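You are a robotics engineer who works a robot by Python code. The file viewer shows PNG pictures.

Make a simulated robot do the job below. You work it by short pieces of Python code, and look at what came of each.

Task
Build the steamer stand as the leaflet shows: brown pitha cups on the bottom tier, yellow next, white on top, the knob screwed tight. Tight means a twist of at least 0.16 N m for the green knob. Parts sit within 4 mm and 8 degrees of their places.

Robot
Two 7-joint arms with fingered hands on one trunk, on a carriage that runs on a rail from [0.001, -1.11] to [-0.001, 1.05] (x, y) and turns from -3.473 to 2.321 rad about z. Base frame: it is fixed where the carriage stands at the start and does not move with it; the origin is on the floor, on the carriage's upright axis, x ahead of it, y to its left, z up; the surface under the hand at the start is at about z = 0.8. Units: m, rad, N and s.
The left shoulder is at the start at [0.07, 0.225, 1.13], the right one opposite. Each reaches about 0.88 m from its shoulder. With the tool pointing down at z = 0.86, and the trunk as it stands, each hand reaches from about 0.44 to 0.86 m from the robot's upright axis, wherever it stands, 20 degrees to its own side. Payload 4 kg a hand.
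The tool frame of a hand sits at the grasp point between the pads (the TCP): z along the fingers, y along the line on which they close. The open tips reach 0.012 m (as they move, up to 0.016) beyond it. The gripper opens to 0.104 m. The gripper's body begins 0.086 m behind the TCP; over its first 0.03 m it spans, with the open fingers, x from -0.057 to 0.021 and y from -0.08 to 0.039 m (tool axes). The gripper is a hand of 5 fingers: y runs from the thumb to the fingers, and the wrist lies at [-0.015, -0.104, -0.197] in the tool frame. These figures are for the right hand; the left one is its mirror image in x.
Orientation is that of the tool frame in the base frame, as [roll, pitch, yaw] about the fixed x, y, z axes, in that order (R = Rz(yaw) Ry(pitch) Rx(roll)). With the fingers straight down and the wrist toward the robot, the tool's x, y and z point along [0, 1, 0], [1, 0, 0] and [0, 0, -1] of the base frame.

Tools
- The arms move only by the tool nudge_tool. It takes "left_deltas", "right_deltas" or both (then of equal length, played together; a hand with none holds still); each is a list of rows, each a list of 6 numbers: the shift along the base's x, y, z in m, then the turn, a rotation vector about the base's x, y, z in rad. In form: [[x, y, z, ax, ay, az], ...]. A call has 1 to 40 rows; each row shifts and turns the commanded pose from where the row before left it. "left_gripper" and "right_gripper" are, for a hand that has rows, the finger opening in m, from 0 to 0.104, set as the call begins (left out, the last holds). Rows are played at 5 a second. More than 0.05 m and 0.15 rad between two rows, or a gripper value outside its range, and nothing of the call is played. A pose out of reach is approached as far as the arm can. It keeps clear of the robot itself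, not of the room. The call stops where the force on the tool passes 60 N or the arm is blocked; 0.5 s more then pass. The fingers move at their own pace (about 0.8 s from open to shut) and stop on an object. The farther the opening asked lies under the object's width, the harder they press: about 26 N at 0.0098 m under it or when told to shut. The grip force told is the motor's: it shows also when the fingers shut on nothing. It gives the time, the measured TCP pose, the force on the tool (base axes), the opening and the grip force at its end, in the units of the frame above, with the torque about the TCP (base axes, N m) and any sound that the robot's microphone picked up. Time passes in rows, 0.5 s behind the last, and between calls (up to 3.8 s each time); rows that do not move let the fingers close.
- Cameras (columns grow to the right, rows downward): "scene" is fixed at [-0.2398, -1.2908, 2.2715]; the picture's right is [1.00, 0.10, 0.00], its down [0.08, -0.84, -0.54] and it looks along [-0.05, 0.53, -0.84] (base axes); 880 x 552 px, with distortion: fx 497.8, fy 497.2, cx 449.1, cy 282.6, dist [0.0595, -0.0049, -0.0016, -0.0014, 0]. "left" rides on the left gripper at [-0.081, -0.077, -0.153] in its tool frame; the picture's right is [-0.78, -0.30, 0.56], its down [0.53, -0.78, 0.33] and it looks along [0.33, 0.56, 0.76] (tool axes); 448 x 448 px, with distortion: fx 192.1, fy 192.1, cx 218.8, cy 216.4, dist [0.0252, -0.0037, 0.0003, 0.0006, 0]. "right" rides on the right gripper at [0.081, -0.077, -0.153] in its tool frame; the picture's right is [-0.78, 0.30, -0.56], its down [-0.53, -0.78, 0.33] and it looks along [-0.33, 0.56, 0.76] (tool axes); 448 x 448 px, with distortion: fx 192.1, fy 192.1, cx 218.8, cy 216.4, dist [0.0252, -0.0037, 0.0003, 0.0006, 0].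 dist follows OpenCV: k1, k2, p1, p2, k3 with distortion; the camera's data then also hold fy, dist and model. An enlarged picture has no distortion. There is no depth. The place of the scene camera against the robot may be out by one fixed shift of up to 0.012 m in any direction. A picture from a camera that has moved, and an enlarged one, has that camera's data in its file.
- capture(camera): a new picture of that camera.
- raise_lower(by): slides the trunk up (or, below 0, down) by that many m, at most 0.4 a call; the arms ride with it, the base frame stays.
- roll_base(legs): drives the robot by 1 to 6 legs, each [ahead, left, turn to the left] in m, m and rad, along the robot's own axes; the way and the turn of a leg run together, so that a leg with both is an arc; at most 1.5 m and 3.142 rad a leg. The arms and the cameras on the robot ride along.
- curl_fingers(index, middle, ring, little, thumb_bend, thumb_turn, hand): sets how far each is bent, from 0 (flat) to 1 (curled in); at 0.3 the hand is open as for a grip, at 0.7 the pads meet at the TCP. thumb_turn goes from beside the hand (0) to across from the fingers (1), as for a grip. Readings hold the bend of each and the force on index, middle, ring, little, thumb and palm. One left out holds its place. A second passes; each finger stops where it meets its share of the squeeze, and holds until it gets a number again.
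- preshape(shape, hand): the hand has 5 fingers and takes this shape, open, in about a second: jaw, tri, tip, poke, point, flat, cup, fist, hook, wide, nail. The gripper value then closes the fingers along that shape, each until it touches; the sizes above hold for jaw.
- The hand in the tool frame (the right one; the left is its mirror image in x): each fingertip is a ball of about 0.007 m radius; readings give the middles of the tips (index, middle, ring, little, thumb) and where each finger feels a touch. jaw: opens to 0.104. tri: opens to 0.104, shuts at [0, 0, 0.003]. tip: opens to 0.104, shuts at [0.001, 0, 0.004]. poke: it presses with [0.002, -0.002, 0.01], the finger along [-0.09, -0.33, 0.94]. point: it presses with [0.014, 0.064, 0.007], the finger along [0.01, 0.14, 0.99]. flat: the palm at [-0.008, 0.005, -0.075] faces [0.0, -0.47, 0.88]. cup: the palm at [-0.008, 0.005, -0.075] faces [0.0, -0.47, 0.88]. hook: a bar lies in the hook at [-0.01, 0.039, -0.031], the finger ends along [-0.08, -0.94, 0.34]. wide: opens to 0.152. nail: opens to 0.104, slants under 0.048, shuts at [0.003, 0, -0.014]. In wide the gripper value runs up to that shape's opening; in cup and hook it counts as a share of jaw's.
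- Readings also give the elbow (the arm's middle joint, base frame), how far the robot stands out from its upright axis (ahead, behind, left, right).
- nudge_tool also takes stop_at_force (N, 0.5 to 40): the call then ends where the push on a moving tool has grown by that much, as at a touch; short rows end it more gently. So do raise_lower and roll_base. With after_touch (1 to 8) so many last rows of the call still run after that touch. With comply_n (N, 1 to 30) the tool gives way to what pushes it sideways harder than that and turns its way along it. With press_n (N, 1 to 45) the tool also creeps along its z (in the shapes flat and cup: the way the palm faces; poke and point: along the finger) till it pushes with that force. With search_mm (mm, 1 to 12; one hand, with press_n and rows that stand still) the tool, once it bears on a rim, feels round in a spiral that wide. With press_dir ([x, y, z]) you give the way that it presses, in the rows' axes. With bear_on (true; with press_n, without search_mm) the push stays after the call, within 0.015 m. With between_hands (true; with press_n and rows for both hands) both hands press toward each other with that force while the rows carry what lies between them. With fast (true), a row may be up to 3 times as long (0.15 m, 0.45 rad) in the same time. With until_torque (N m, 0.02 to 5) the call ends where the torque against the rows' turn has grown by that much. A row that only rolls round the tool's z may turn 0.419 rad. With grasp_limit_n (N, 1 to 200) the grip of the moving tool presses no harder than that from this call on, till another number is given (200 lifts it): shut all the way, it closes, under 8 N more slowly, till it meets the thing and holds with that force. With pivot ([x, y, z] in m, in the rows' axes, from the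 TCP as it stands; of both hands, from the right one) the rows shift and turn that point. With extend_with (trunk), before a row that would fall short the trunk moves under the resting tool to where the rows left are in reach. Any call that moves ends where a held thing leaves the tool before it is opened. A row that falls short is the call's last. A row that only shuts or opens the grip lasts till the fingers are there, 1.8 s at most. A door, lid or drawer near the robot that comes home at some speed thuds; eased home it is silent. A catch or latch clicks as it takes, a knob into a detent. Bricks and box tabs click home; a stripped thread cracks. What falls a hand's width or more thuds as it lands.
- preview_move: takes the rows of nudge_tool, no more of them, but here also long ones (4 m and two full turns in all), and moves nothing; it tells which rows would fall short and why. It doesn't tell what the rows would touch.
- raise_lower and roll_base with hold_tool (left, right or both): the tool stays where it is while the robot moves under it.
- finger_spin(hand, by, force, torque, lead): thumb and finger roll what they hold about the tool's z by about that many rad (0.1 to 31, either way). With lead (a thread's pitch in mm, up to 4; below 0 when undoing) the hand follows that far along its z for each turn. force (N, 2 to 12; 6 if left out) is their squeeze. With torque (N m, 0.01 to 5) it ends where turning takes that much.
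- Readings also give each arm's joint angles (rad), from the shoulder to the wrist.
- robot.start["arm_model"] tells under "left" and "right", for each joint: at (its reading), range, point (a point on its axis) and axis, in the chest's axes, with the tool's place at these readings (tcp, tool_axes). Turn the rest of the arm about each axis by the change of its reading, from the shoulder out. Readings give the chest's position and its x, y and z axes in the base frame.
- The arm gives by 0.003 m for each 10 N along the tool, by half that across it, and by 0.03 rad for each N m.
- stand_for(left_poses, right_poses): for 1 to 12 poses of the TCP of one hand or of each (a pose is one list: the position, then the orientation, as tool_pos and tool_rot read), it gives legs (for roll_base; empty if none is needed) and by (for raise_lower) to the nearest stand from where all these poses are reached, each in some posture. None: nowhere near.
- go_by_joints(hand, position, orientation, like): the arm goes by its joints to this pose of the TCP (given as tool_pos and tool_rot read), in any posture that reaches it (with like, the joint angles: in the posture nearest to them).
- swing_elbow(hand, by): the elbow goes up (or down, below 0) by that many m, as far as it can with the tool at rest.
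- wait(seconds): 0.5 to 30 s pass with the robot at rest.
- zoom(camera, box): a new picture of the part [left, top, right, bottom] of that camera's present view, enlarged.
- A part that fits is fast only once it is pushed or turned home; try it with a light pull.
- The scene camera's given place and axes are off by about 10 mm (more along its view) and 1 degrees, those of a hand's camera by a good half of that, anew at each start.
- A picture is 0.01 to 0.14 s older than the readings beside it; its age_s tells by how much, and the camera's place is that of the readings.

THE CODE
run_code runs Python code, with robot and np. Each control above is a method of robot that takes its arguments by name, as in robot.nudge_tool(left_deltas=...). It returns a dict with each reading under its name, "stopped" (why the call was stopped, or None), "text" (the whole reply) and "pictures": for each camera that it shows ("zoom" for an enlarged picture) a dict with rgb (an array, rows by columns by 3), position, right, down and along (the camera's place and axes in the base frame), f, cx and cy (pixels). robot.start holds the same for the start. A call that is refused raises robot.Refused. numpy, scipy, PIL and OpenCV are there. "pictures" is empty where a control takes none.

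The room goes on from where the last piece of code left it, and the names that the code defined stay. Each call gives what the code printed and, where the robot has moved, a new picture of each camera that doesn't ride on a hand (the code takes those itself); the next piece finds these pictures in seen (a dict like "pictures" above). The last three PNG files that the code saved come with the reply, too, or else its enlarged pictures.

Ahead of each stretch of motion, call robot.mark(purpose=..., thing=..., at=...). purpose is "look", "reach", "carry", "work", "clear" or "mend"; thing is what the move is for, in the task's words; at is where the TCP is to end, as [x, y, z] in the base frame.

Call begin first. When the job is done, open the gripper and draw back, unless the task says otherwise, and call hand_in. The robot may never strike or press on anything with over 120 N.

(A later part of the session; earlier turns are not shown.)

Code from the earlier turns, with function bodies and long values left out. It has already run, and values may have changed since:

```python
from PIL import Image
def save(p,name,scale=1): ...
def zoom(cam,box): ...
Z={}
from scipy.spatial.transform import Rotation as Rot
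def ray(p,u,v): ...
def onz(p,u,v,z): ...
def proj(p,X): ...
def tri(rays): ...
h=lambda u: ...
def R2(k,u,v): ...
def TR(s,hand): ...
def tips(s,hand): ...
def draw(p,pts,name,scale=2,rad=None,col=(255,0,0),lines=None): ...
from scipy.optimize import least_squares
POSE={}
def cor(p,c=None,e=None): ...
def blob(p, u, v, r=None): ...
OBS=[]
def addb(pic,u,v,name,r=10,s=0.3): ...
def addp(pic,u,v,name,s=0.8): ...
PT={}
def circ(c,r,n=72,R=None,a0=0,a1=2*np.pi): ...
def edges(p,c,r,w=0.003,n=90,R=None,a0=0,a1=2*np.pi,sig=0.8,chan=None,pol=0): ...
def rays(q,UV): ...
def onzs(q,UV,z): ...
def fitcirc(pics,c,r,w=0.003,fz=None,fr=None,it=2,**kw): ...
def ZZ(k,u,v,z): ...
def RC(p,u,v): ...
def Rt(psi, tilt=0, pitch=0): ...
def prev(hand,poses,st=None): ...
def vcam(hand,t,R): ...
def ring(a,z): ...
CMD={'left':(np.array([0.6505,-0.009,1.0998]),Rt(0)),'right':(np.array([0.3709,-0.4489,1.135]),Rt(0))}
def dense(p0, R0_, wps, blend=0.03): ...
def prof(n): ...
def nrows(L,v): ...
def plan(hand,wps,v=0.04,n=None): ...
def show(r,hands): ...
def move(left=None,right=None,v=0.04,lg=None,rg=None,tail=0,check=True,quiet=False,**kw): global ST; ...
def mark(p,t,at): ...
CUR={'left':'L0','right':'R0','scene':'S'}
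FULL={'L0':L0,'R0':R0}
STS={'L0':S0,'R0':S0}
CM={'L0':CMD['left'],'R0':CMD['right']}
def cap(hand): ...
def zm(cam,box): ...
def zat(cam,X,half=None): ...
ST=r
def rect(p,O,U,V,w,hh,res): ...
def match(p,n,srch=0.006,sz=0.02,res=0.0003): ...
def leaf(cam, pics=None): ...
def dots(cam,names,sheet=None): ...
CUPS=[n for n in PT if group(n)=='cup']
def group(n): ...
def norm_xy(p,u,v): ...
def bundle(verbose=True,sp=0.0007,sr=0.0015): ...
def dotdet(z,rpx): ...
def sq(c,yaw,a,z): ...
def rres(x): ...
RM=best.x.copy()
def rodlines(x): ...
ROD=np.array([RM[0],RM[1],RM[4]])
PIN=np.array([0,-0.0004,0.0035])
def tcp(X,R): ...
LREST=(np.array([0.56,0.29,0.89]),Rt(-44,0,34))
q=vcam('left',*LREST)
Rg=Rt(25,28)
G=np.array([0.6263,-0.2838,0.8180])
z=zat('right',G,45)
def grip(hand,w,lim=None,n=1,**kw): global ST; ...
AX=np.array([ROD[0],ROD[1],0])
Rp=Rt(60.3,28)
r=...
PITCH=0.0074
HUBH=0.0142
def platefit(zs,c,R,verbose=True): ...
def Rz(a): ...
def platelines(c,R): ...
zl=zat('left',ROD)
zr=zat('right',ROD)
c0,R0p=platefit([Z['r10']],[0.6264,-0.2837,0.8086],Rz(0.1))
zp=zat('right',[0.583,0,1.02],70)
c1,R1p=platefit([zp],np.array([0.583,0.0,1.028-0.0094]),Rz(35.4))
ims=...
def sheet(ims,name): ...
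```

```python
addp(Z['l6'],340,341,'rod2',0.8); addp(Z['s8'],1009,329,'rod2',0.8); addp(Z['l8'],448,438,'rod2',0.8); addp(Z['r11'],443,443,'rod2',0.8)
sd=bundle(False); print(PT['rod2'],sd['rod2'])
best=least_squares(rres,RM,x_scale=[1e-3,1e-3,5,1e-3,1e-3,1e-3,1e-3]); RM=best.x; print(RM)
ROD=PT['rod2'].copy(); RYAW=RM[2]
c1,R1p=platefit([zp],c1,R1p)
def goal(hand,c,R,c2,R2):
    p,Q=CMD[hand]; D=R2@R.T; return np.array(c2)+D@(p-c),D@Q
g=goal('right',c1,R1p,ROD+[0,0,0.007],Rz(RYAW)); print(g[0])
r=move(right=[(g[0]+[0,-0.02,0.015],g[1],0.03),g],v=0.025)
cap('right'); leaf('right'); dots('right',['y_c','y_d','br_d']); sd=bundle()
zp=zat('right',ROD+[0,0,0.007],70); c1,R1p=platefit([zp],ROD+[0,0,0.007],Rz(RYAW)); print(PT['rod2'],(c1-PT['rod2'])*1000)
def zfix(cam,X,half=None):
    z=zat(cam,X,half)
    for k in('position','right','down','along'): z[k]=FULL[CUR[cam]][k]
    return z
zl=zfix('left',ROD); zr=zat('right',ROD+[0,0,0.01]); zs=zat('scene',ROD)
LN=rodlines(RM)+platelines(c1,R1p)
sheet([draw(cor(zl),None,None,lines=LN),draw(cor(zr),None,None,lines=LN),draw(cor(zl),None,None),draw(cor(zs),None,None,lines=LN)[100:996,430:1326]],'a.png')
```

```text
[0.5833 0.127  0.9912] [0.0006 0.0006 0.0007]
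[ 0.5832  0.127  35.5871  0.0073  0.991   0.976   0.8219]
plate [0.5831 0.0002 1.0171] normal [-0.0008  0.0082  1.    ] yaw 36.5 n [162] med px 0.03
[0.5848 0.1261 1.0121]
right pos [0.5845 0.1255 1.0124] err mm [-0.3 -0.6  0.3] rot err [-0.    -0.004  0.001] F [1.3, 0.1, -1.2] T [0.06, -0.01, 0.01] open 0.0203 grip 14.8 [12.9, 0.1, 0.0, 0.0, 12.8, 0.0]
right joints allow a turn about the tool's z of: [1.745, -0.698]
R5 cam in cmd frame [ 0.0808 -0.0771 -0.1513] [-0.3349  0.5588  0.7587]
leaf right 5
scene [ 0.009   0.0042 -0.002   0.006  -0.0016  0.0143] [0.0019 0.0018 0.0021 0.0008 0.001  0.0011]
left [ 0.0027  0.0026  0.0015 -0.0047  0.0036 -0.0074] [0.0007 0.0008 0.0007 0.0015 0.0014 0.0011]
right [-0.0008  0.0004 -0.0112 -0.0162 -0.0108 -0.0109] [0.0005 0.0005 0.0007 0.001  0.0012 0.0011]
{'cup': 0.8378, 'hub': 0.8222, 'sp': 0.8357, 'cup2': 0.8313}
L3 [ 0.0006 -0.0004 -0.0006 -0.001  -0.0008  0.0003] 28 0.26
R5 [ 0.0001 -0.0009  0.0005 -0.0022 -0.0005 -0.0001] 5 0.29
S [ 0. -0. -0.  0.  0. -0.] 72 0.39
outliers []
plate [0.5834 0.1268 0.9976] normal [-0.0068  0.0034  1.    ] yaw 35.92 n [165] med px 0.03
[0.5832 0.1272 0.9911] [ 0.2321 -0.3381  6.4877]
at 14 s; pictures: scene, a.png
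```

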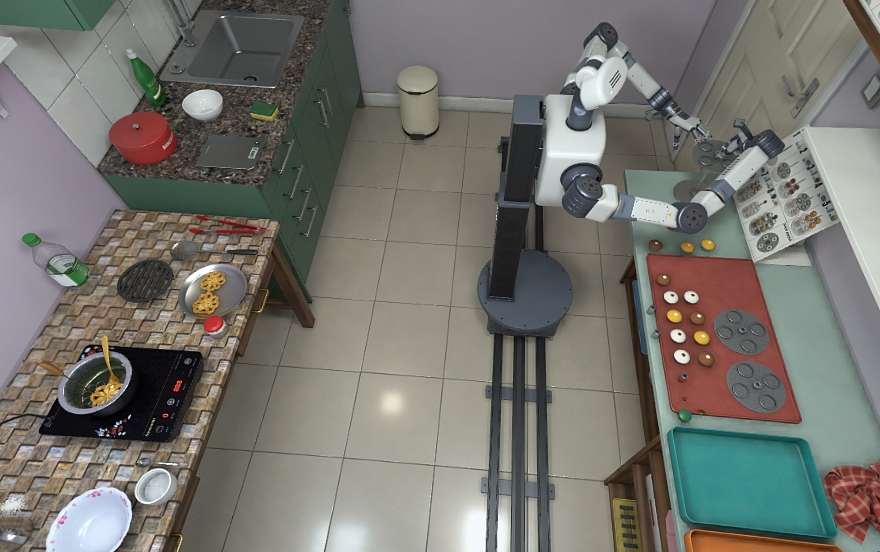

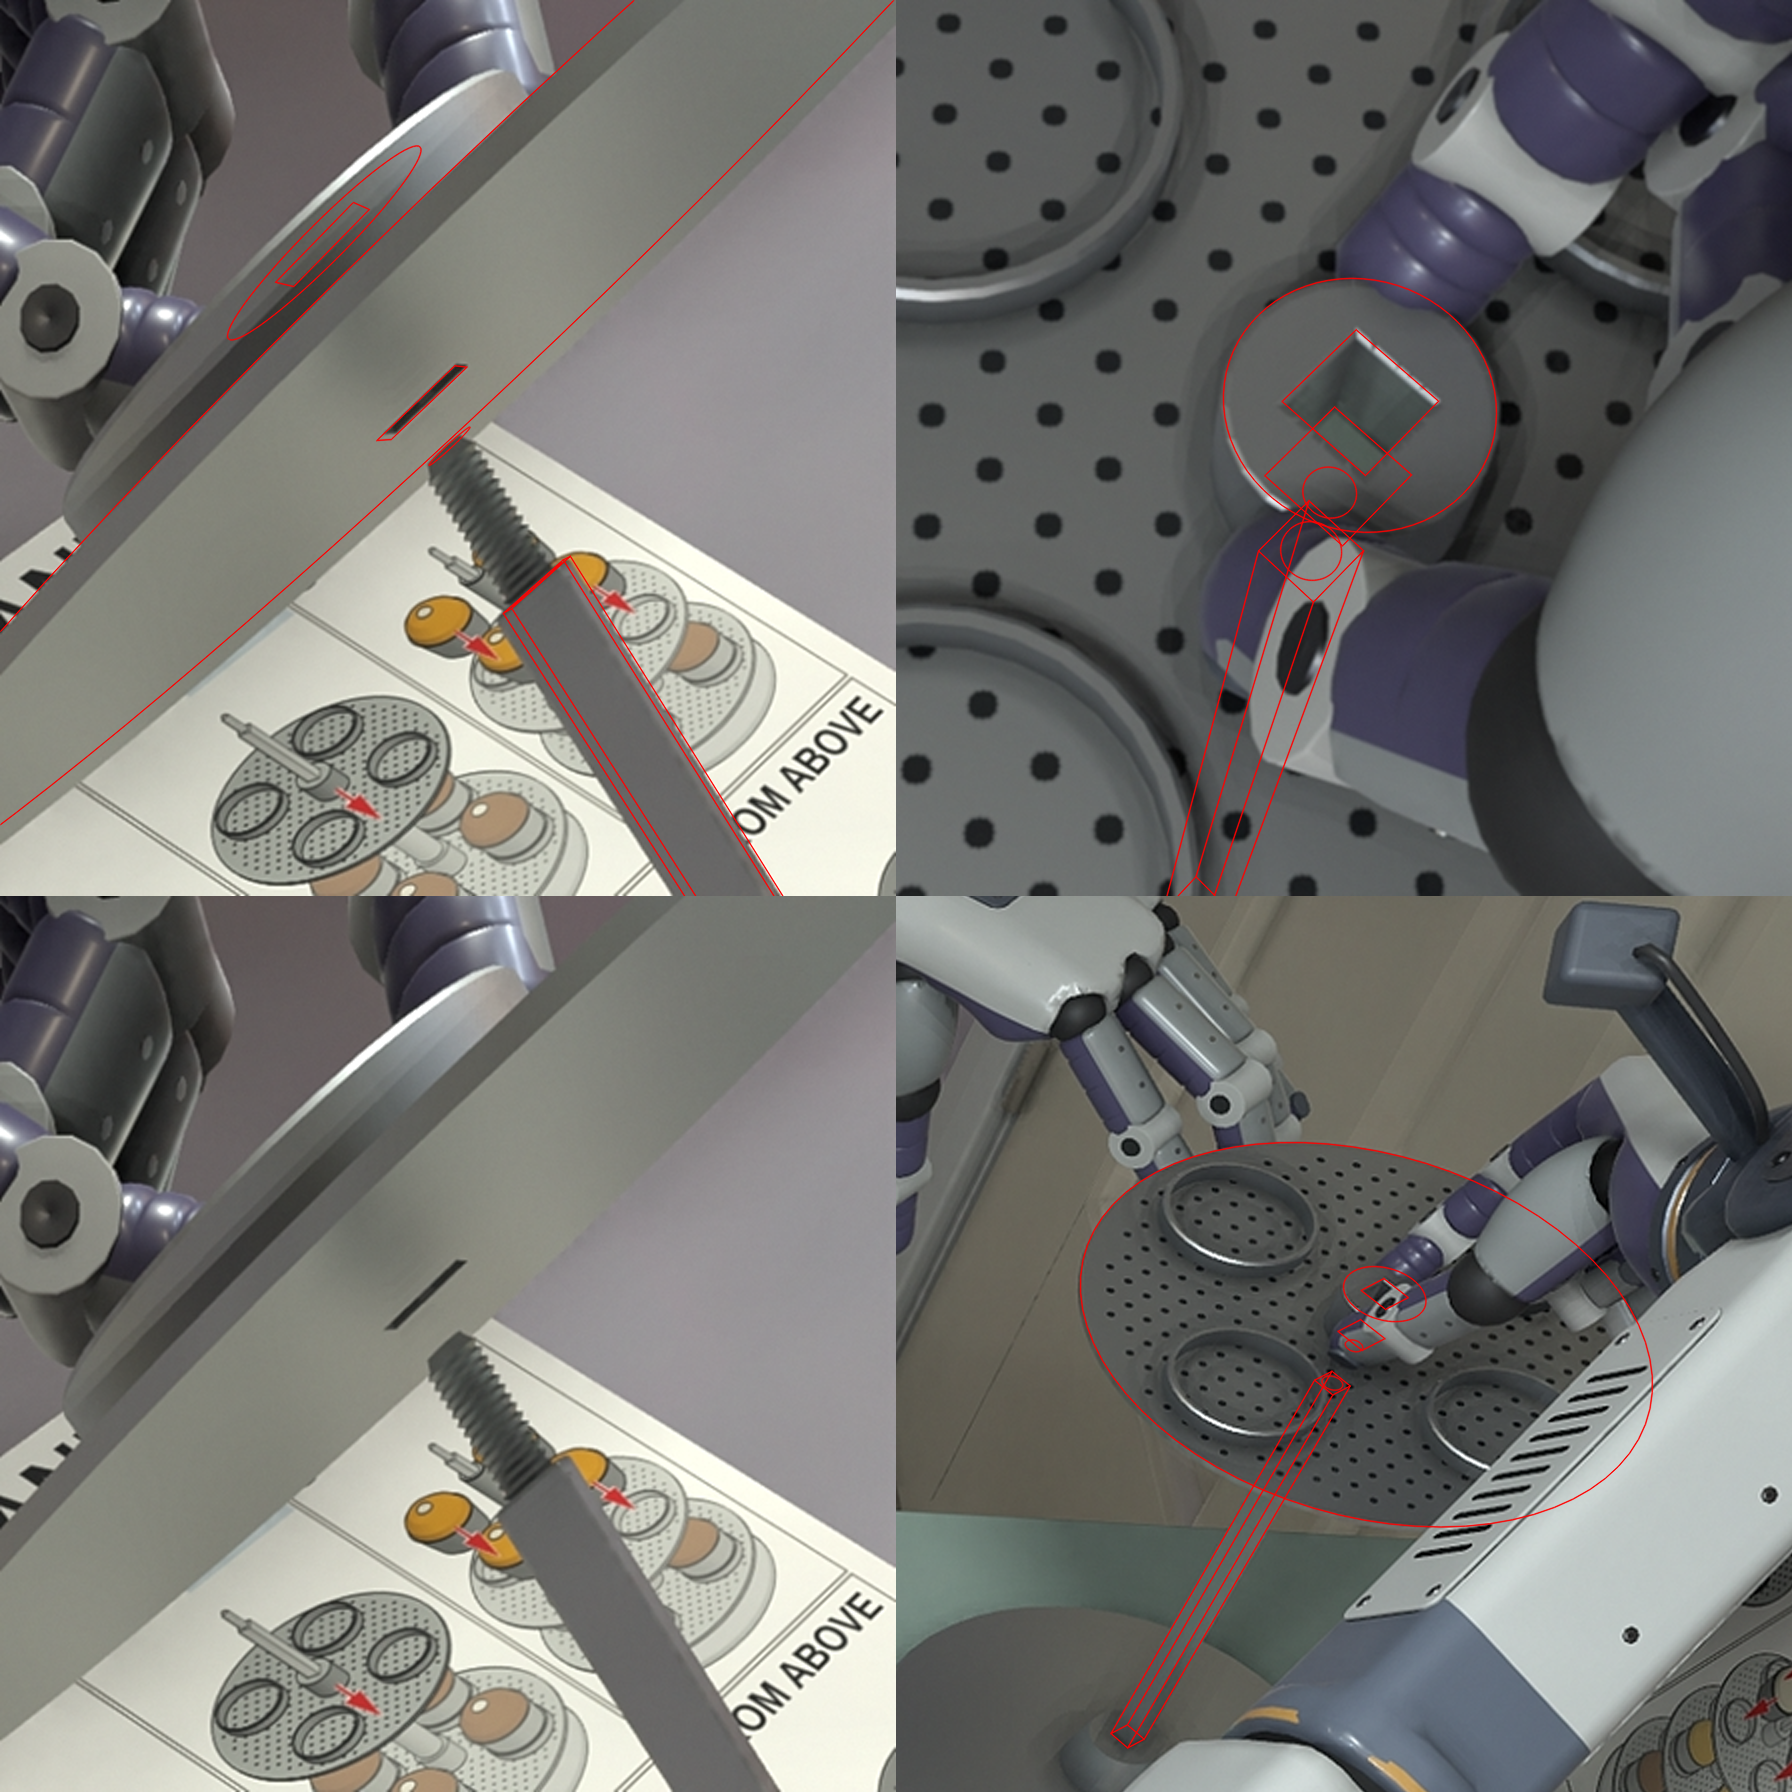

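```python
print(ST['right_elbow'])
def rel(hand,d): return (CMD[hand][0]+np.array(d),CMD[hand][1])
r=move(right=[rel('right',[-0.0001,0.0002,-0.04])],v=0.005,stop_at_force=3.0)
print(r['right_elbow'])
cap('right'); zp=zat('right',ROD+[0,0,-0.03],70); c1,R1p=platefit([zp],ROD+[0,0,-0.0335],Rz(RYAW))
zl=zfix('left',ROD-[0,0,0.02]); zr=zat('right',ROD+[0,0,-0.02])
sheet([draw(cor(zl),None,None,lines=rodlines(RM)),draw(cor(zr),None,None)],'a.png')
```

```text
[0.4008, -0.2142, 1.0515]
right pos [0.5842 0.126  0.9708] err mm [-0.5 -0.3 -1.3] rot err [ 0.001 -0.008  0.003] F [0.4, -0.1, -2.0] T [0.0, -0.01, -0.01] open 0.0203 grip 15.0 [14.0, 0.0, 0.0, 0.0, 13.2, 0.1]
right joints allow a turn about the tool's z of: [1.92, -0.698]
[0.3996, -0.2211, 1.0333]
R6 cam in cmd frame [ 0.08   -0.0774 -0.1515] [-0.3379  0.5574  0.7584]
plate [0.5839 0.1276 0.9571] normal [-0.0091  0.0181  0.9998] yaw 34.49 n [165] med px 0.04
at 17 s; pictures: scene, a.png
```

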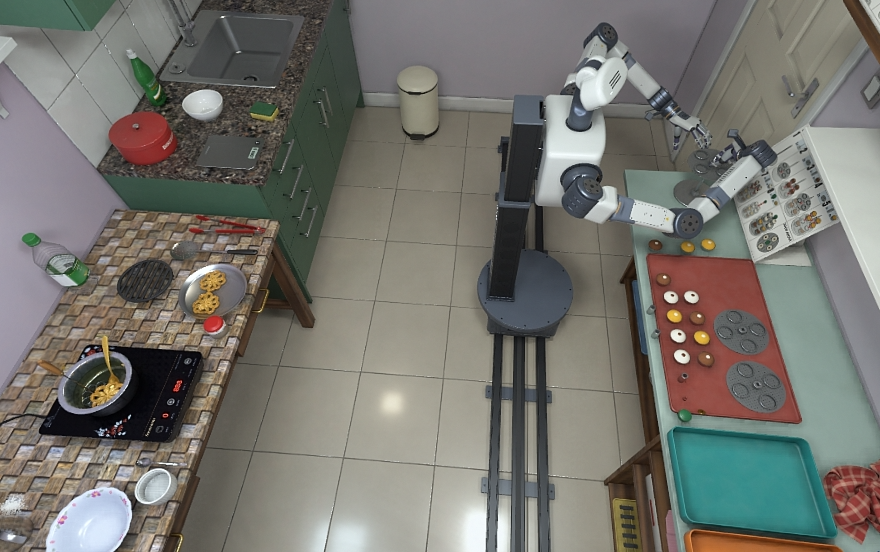

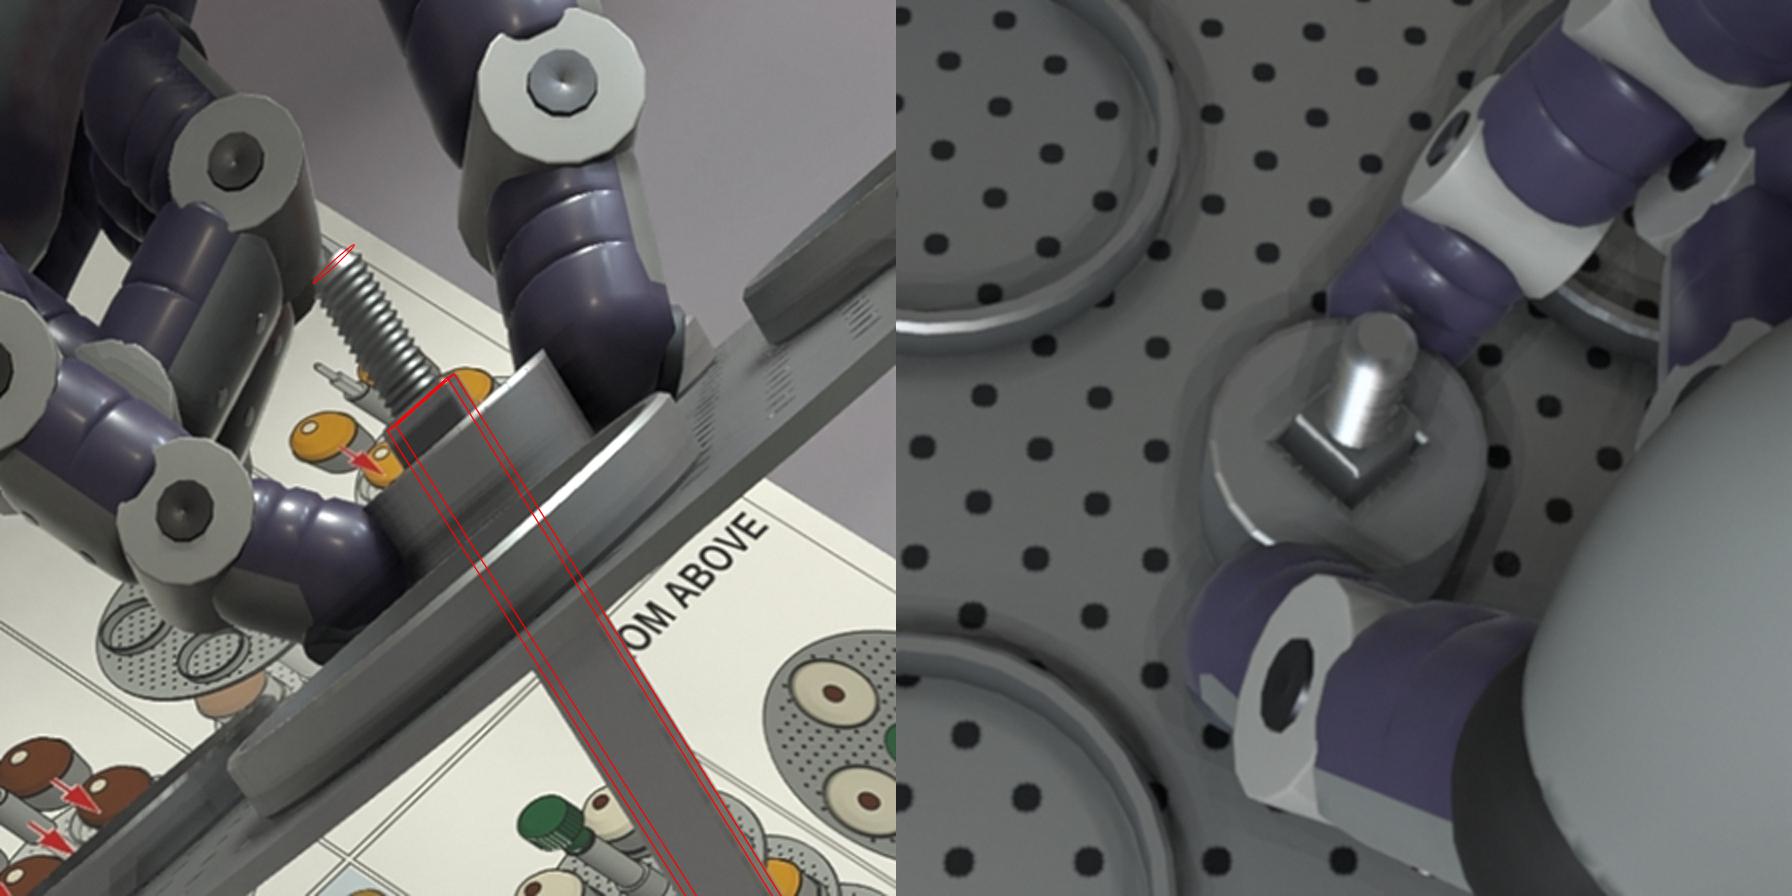

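```python
r=move(right=[rel('right',[0,0,-0.135])],v=0.006,stop_at_force=3.0)
print(r['right_elbow'])
cap('right'); leaf('right'); dots('right',['y_c','y_d','br_d']); sd=bundle(False)
zp=zat('right',[ROD[0],ROD[1],0.824],70); c1,R1p=platefit([zp],np.r_[ROD[:2],CMD['right'][0][2]-0.014],Rz(RYAW))
save(robot.capture(camera='left')['pictures']['left'],'b.png',2)
zl=zfix('left',[ROD[0],ROD[1],0.83],60)
sheet([draw(cor(zl),None,None,lines=rodlines(RM)),draw(cor(zp),None,None)],'a.png')
```

```text
STOPPED: stopped in row 16 (right hand): the force on the tool changed by as much as was asked; the commanded pose now lies on the row's line, as far along as the tool got
right pos [0.5837 0.1261 0.8943] err mm [-1.  -0.2 57.2] rot err [-0.001 -0.007  0.003] F [1.7, 2.5, -1.0] T [0.03, -0.01, -0.02] open 0.0204 grip 14.9 [15.1, 0.1, 0.0, 0.0, 12.5, 0.0]
right joints allow a turn about the tool's z of: [1.92, -0.698] | stopped in row 16 (right hand): the force on the tool changed by as much as was asked; the commanded pose now lies on the row's line, as far along as the tool got
[0.3795, -0.2215, 0.9922]
R7 cam in cmd frame [ 0.0793 -0.0769 -0.1516] [-0.3376  0.5579  0.7582]
leaf right 3
plate [0.5833 0.1279 0.8793] normal [ 0.0022 -0.008   1.    ] yaw 36.76 n [166] med px 0.03
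at 21 s; pictures: scene, b.png, a.png
```

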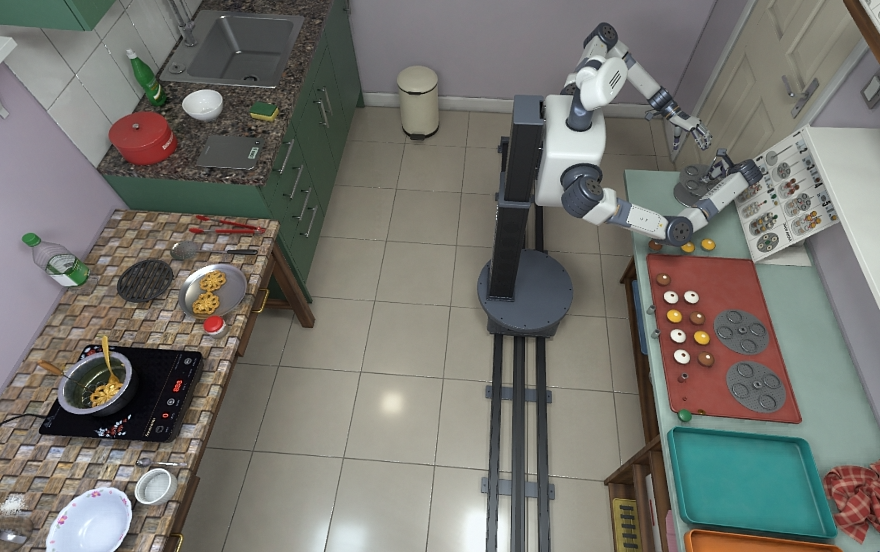

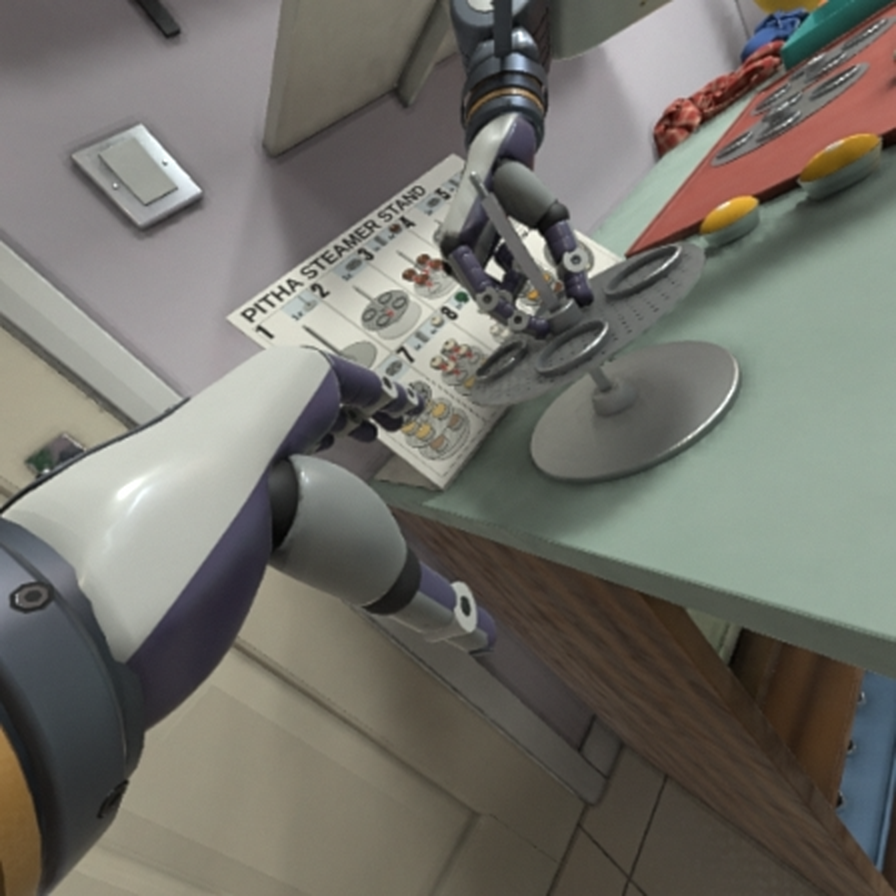

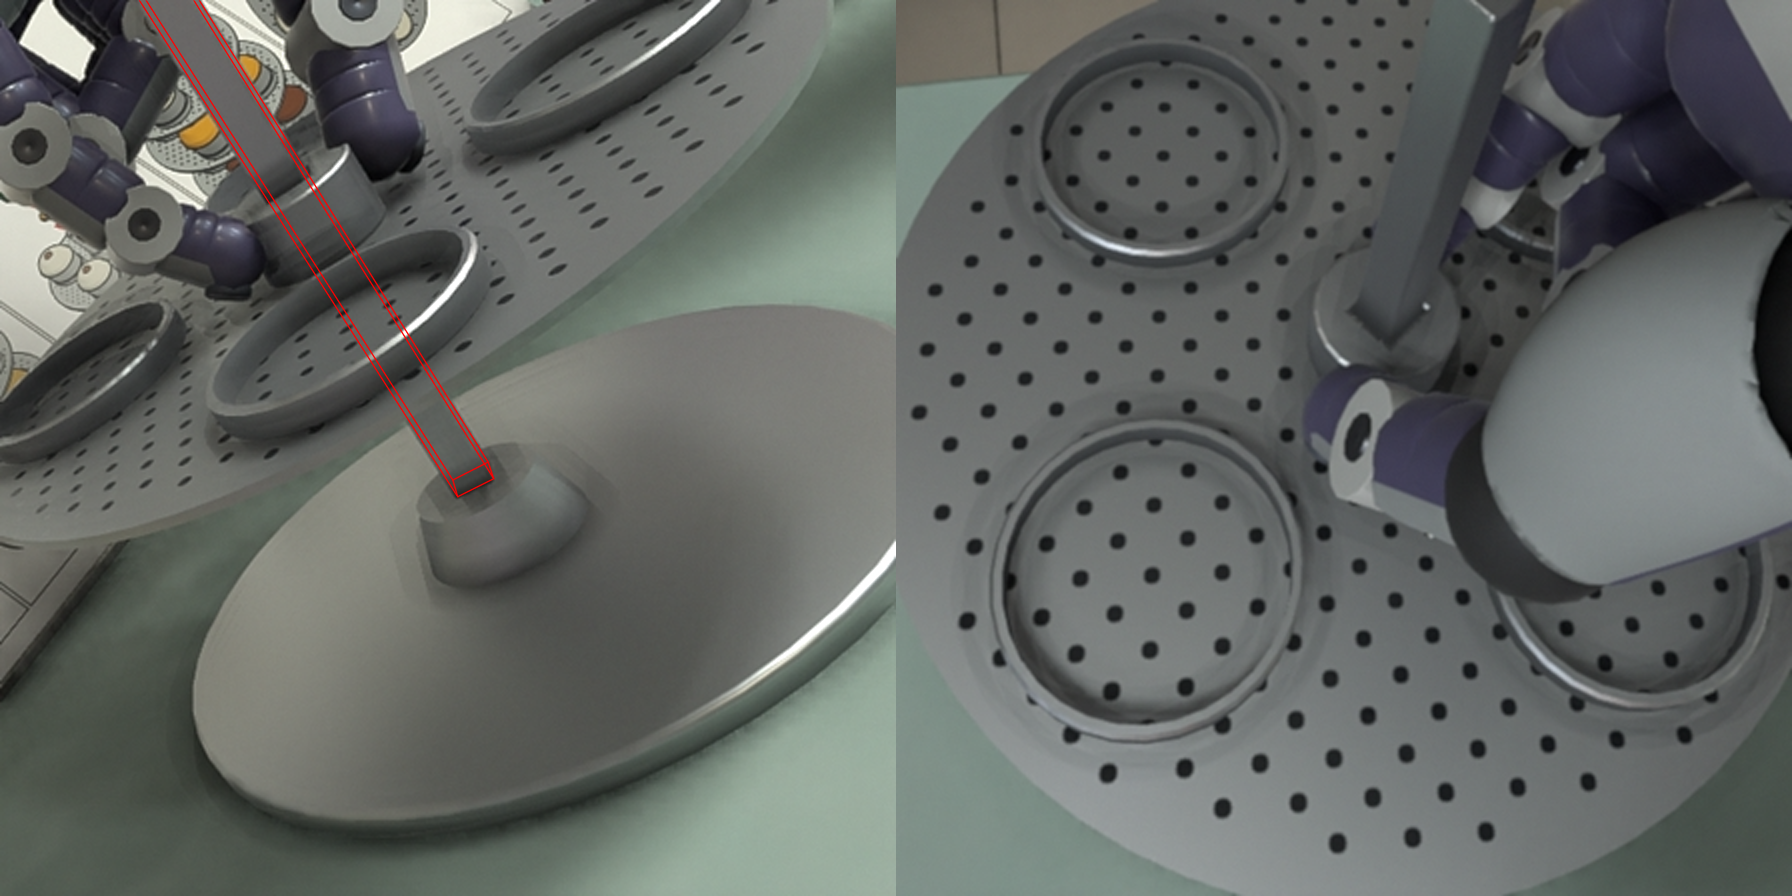

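```python
def move(left=None,right=None,v=0.04,lg=None,rg=None,tail=0,check=True,quiet=False,**kw):
    global ST
    W={k:w for k,w in(('left',left),('right',right)) if w is not None}
    n=max(len(plan(k,w,v)[0]) for k,w in W.items())
    pl={k:plan(k,w,v,n) for k,w in W.items()}; C0=dict(CMD)
    a={k+'_deltas':pl[k][0]+[[0.]*6]*tail for k in W}
    if check:
        t=robot.preview_move(**a)['text']
        if not t.startswith('every row is in reach'): raise RuntimeError(t)
    if lg is not None: a['left_gripper']=float(lg)
    if rg is not None: a['right_gripper']=float(rg)
    r=robot.nudge_tool(**a,**kw); ST=r
    for k in W:
        CMD[k]=pl[k][1][-1]
        if r.get('stopped'):
            f,L=dense(*C0[k],W[k]); p,R=TR(r,k); cand=[f(t) for t in np.linspace(0,L,600)]
            CMD[k]=min(cand,key=lambda c:np.linalg.norm(c[0]-p)+0.02*Rot.from_matrix(c[1]@R.T).magnitude())
    if not quiet or r.get('stopped'): show(r,W)
    return r
CMD['right']=(np.array([0.5847,0.1263,0.8942]),CMD['right'][1])
r=move(right=[(CMD['right'][0]+[0.0005,0.0007,-0.006],None,0.003),rel('right',[0.0006,0.0009,-0.058])],v=0.006,stop_at_force=4.0)
print(r['right_elbow'])
cap('right'); leaf('right'); dots('right',['y_c','y_d','br_d']); sd=bundle(False)
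zp=zat('right',[ROD[0],ROD[1],0.824],70); c1,R1p=platefit([zp],np.r_[ROD[:2],CMD['right'][0][2]-0.014],Rz(RYAW))
zl=zfix('left',[ROD[0],ROD[1],0.83],60)
sheet([draw(cor(zl),None,None,lines=rodlines(RM)),draw(cor(zp),None,None)],'a.png')
```

```text
right pos [0.585  0.1259 0.8368] err mm [-0.3 -1.3  0.6] rot err [ 0.001 -0.008  0.003] F [0.6, 0.3, 0.3] T [0.01, 0.02, 0.0] open 0.0206 grip 14.9 [13.5, 0.0, 0.0, 0.0, 13.9, 0.1]
right joints allow a turn about the tool's z of: [1.745, -0.524]
[0.371, -0.215, 0.9721]
R8 cam in cmd frame [ 0.0804 -0.0787 -0.1524] [-0.3351  0.5586  0.7587]
leaf right 3
plate [0.5828 0.1278 0.8232] normal [-0.0006 -0.      1.    ] yaw 34.25 n [157] med px 0.04
at 24 s; pictures: scene, a.png
```

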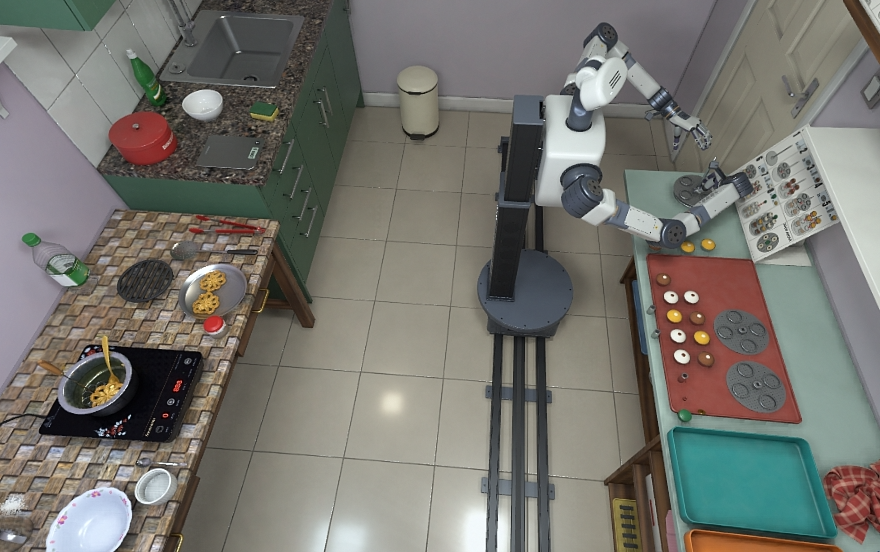

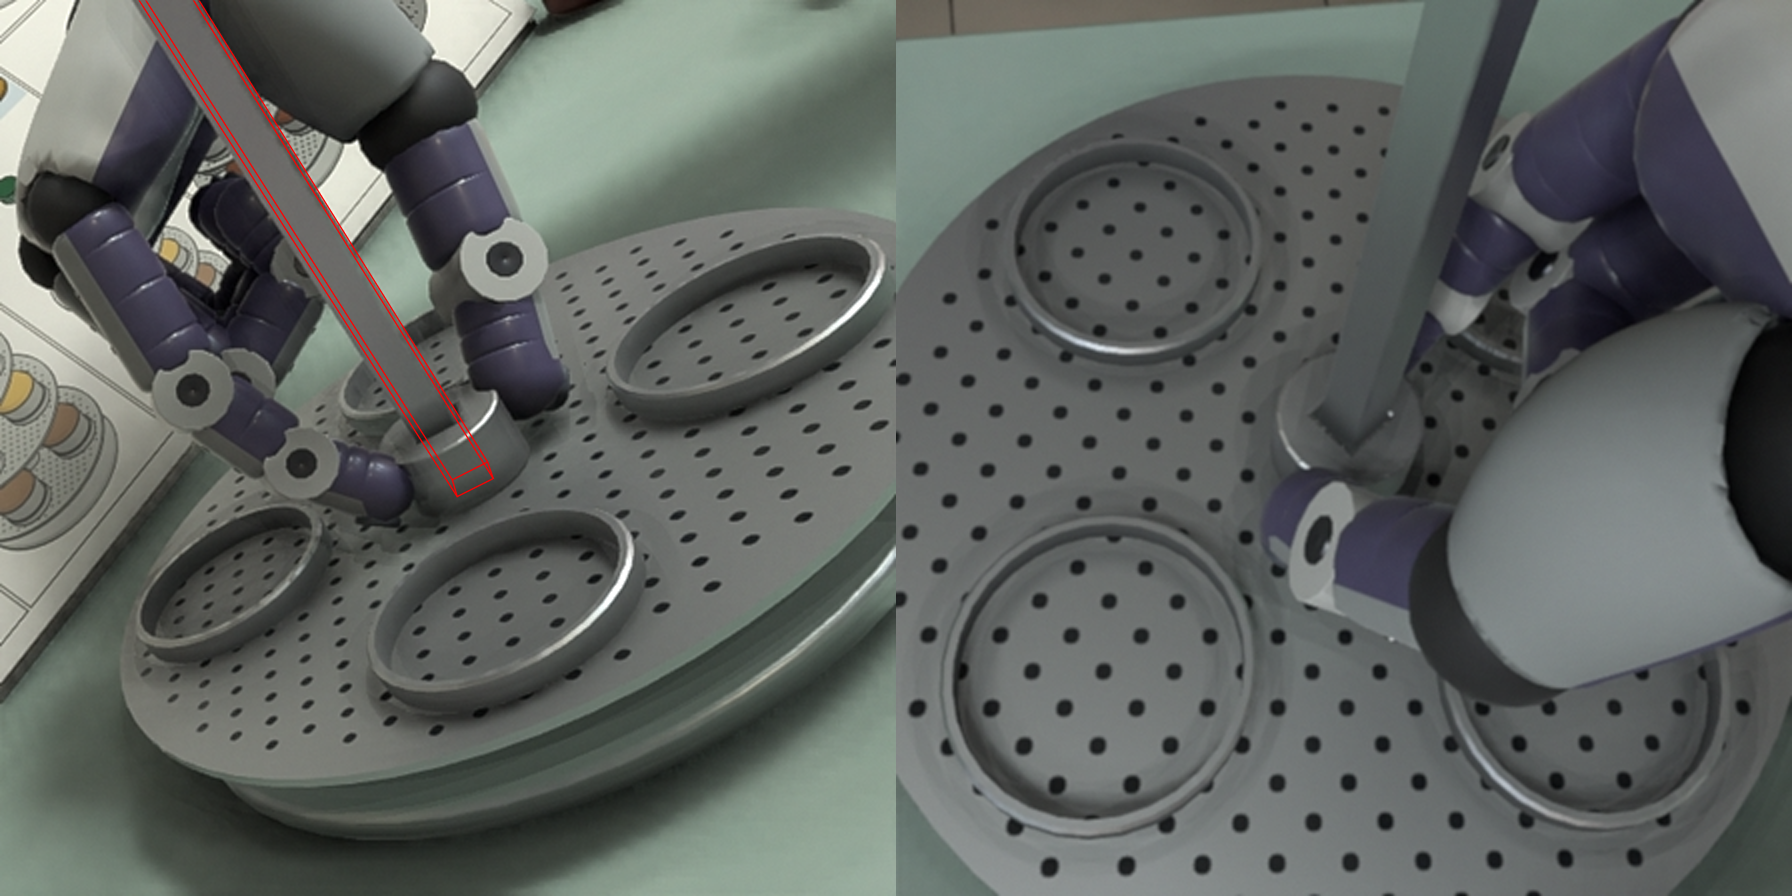

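```python
TIER1=(c1.copy(),R1p.copy())
def dirv(a): return np.array([np.cos(np.radians(a)),np.sin(np.radians(a)),0])
UP=np.array([0,0,1.])
p=CMD['right'][0].copy()
mark('clear','first plate',p+dirv(-30)*0.03+UP*0.04)
r=grip('right',0.032)
Rs=Rt(-22,28); SP=np.r_[PT['sp2'][:2],0.826]
mark('reach','spacer',tcp(SP,Rs))
r=move(right=[(p+dirv(-30)*0.015+UP*0.03,None,0.02),(p+dirv(-50)*0.09+UP*0.07,Rt(55,28),0.05),([0.42,-0.35,0.93],Rt(0,28),0.1),(tcp(SP+UP*0.045,Rs),Rs)],v=0.045)
print(r['right_elbow'])
cap('right'); dots('right',[n for n in CUPS if n not in('y_c','y_d')]+['hub2','hub3'],'b.png'); save(FULL[CUR['right']],'c.png',2)
z=zat('right',PT['sp2'],45); draw(cor(z),tips(r,'right')[[0,4]],'a.png',rad=0.007,lines=[circ(PT['sp2'],0.009),circ(PT['sp2'],0.006)])
```

```text
right pos [0.5847 0.1252 0.8354] err mm [-0.6 -2.  -0.8] rot err [ 0.002 -0.003  0.001] F [1.1, 0.1, 0.7] T [0.01, 0.02, 0.02] open 0.0316 grip 0.1 [0.1, 0.1, 0.0, 0.0, 1.0, 0.1]
right joints allow a turn about the tool's z of: [1.745, -0.524]
[0.0011, 0.021, 0.0032] [0.003, -0.0225, 0.0031]
right pos [ 0.3531 -0.5094  0.8718] err mm [-0.3 -0.5 -2.3] rot err [0.004 0.002 0.002] F [-0.3, 0.3, 0.2] T [-0.03, -0.01, -0.04] open 0.0348 grip 0.1 [0.0, 0.0, 0.0, 0.0, 0.1, 0.1]
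right joints allow a turn about the tool's z of: [1.047, -2.967]
[-0.0468, -0.5331, 1.219]
R9 cam in cmd frame [ 0.0776 -0.0756 -0.1527] [-0.3339  0.5523  0.7639]
at 30 s; pictures: scene, b.png, c.png, a.png
```

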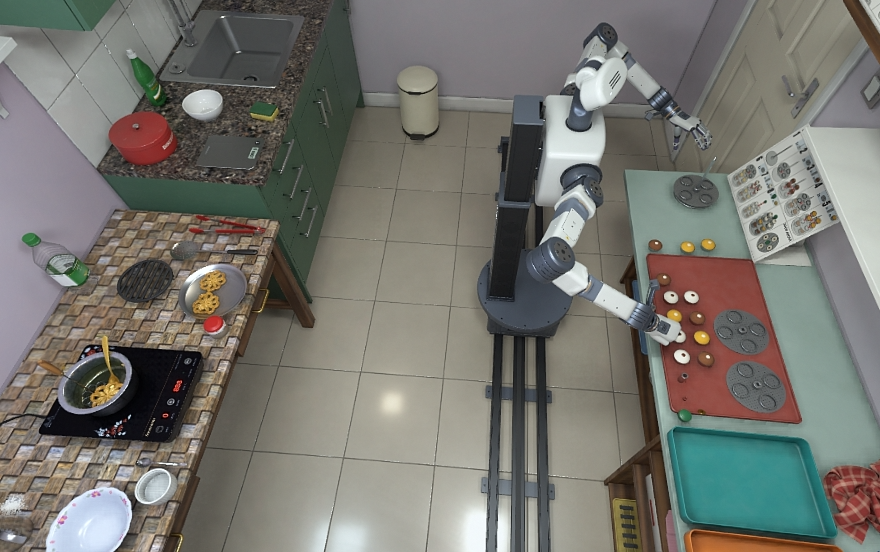

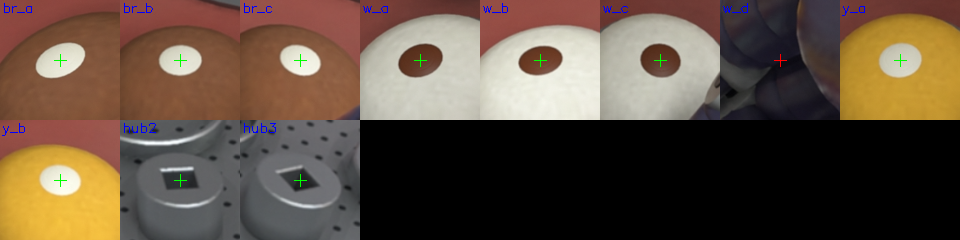

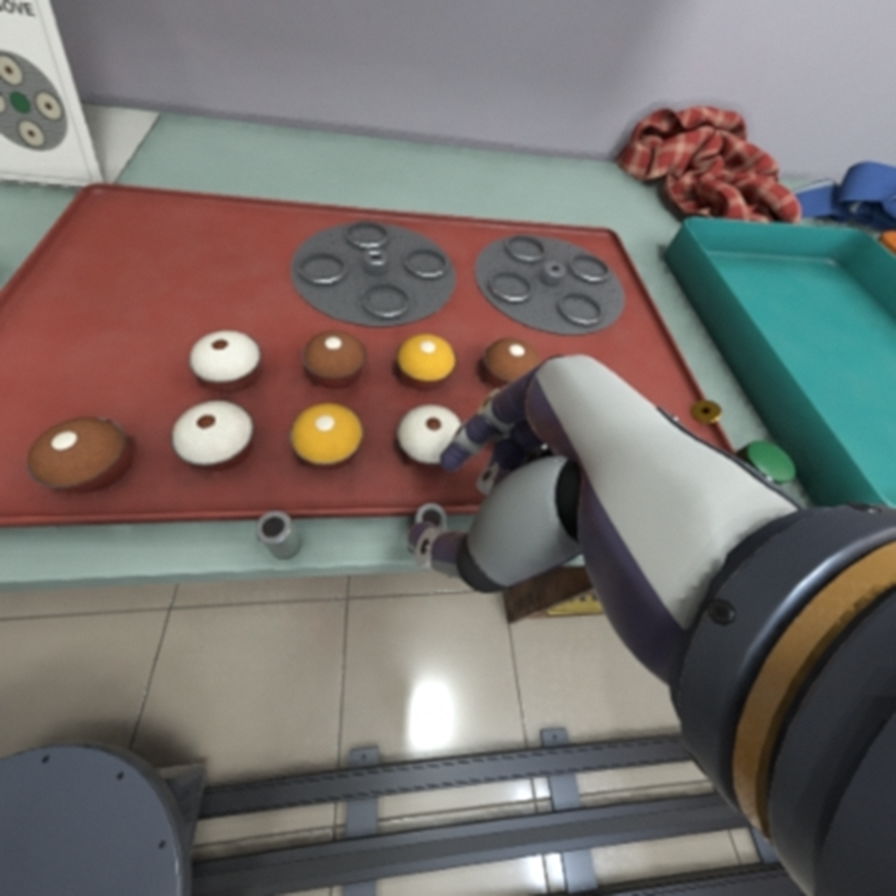

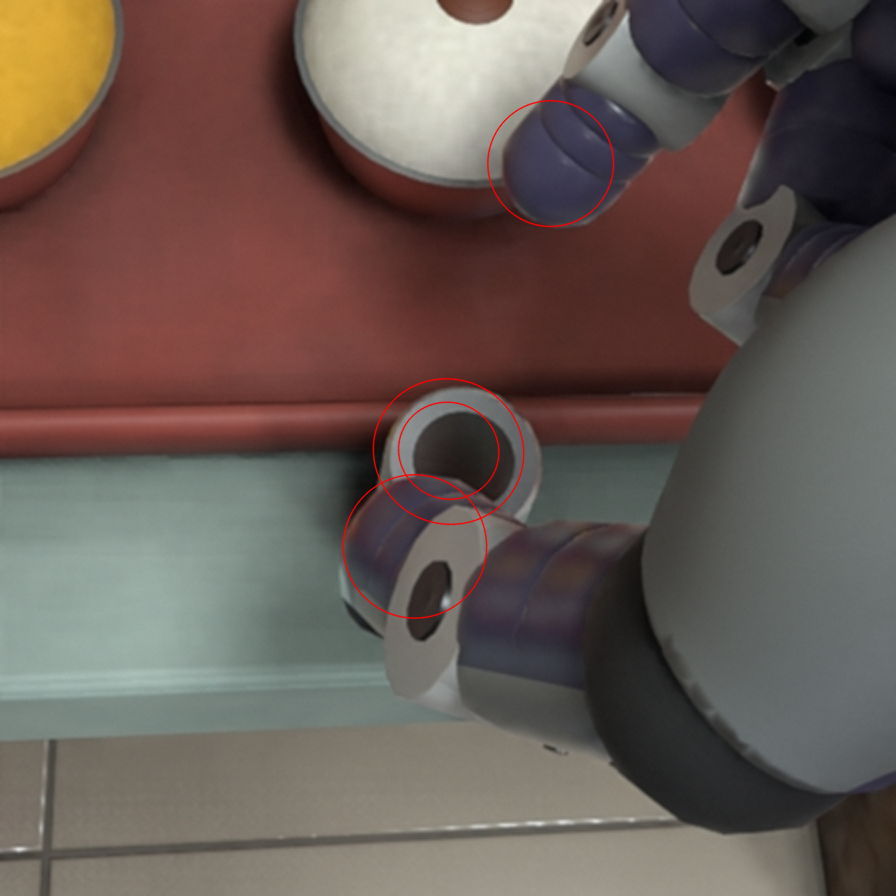

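```python
z1=zat('right',PT['sp1'])
addp(z,463,460,'sp2',1.0)
leaf('right'); sd=bundle(False)
c,rr,e=fitcirc([z1],PT['sp1'],0.006,0.0015,fz=PT['sp1'][2],it=3); print(c,rr,e,PT['sp1'])
u,v=proj(cor(z1),c)[0]; OBS.append((z1,u,v,'sp1',0.5))
sd=bundle()
print(PT['sp1'],PT['sp2'])
def camM(p):
    U,_,Vt=np.linalg.svd(np.stack([p[k] for k in('right','down','along')],1)); return U@Vt
MOUNT={}
def mounts():
    for hand in('left','right'):
        ts=[];Rs_=[]
        for k,p in FULL.items():
            if p['cam']!=hand: continue
            t,R=TR(STS[k],hand); ts.append(R.T@(p['position']-t)); Rs_.append(R.T@camM(p))
        MOUNT[hand]=(np.mean(ts,0),Rot.from_matrix(Rs_).mean().as_matrix()); 
        #print(hand,np.mean(ts,0),np.std(ts,0))
mounts(); print(MOUNT['right'][0],MOUNT['left'][0])
def truetool(k):
    p=FULL[k]; e=POSE.get(k,np.zeros(6)); t,M=MOUNT[p['cam']]
    R=Rot.from_rotvec(e[3:]).as_matrix()@camM(p)@M.T; return p['position']+e[:3]-R@t,R
for k in FULL:
    t,R=truetool(k); tr_,Rr=TR(STS[k],FULL[k]['cam'])
    print(k,'true-cmd',((t-CM[k][0])*1000).round(1),Rot.from_matrix(R@CM[k][1].T).as_rotvec().round(3),'read-true',((tr_-t)*1000).round(1))
```

```text
leaf right 2
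[ 0.3506 -0.4186  0.8355] 0.006129381364918603 1.3537153462668452e-05 [ 0.3507 -0.4185  0.8355]
scene [ 0.0082  0.0053 -0.0032  0.0063 -0.0017  0.0139] [0.0017 0.0016 0.0019 0.0007 0.0009 0.001 ]
left [ 0.0028  0.0027  0.0011 -0.0051  0.0035 -0.0072] [0.0006 0.0008 0.0006 0.0015 0.0014 0.001 ]
right [-0.0009  0.0004 -0.0115 -0.0157 -0.0111 -0.0115] [0.0004 0.0005 0.0006 0.0009 0.001  0.001 ]
{'cup': 0.8374, 'hub': 0.8214, 'sp': 0.8355, 'cup2': 0.8311}
L3 [ 0.0005 -0.0003 -0.0006 -0.001  -0.0008  0.0003] 28 0.26
R9 [ 0.0004  0.001   0.0009 -0.0006 -0.0005  0.0024] 14 0.34
S [ 0. -0. -0.  0.  0. -0.] 72 0.44
outliers []
[ 0.3506 -0.4186  0.8355] [ 0.3533 -0.5077  0.8356]
[ 0.0801 -0.0767 -0.1531] [-0.0802 -0.0761 -0.1523]
L0 true-cmd [-0.8 -1.3 -0.1] [-0.001  0.002  0.002] read-true [-1.3 -0.3 -0.7]
R0 true-cmd [0.  0.5 0.1] [-0.001  0.001  0.001] read-true [-0.1 -0.9  0.5]
L1 true-cmd [-2.7 -1.2  0.3] [ 0.003 -0.001  0.   ] read-true [1.1 0.7 0.6]
R1 true-cmd [-0.7  0.5  0.3] [ 0.001 -0.001  0.003] read-true [ 0.8 -0.7 -1.1]
L2 true-cmd [-1.1  0.3 -1.4] [-0.004  0.002  0.003] read-true [-0.2 -0.2 -0.5]
R2 true-cmd [-0.9  0.9  0.1] [ 0.004 -0.001 -0.001] read-true [-0.5  0.4  0.4]
L3 true-cmd [-1.3 -0.4 -1. ] [-0.003  0.001  0.003] read-true [-0.4 -0.1  0.8]
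R3 true-cmd [-0.4 -0.7  0.7] [ 0.003 -0.002 -0.002] read-true [ 0.3  0.1 -0.2]
R4 true-cmd [-0.9 -0.4 -0.1] [ 0.002  0.003 -0.001] read-true [-0.3  0.9 -0.6]
L4 true-cmd [-1.7 -0.1 -0.8] [-0.002  0.002  0.002] read-true [ 0.2 -0.4  0.3]
R5 true-cmd [-0.7 -0.5 -0.7] [-0.001 -0.005  0.003] read-true [ 0.5 -0.2  1. ]
R6 true-cmd [ 0.  -0.4 -1.4] [-0.001 -0.006  0.001] read-true [-0.5  0.1  0. ]
R7 true-cmd [ 0.8 -0.2 -1.5] [-0.001 -0.006  0.002] read-true [-0.8  0.2  1.5]
R8 true-cmd [-0.4 -1.1  0.1] [ 0.001 -0.005  0.003] read-true [ 0.1 -0.2  0.5]
R9 true-cmd [ 0.3 -0.5 -1. ] [0.004 0.002 0.001] read-true [-0.6 -0.  -1.3]
at 30 s; pictures: 205_zoom.png, 206_zoom.png
```

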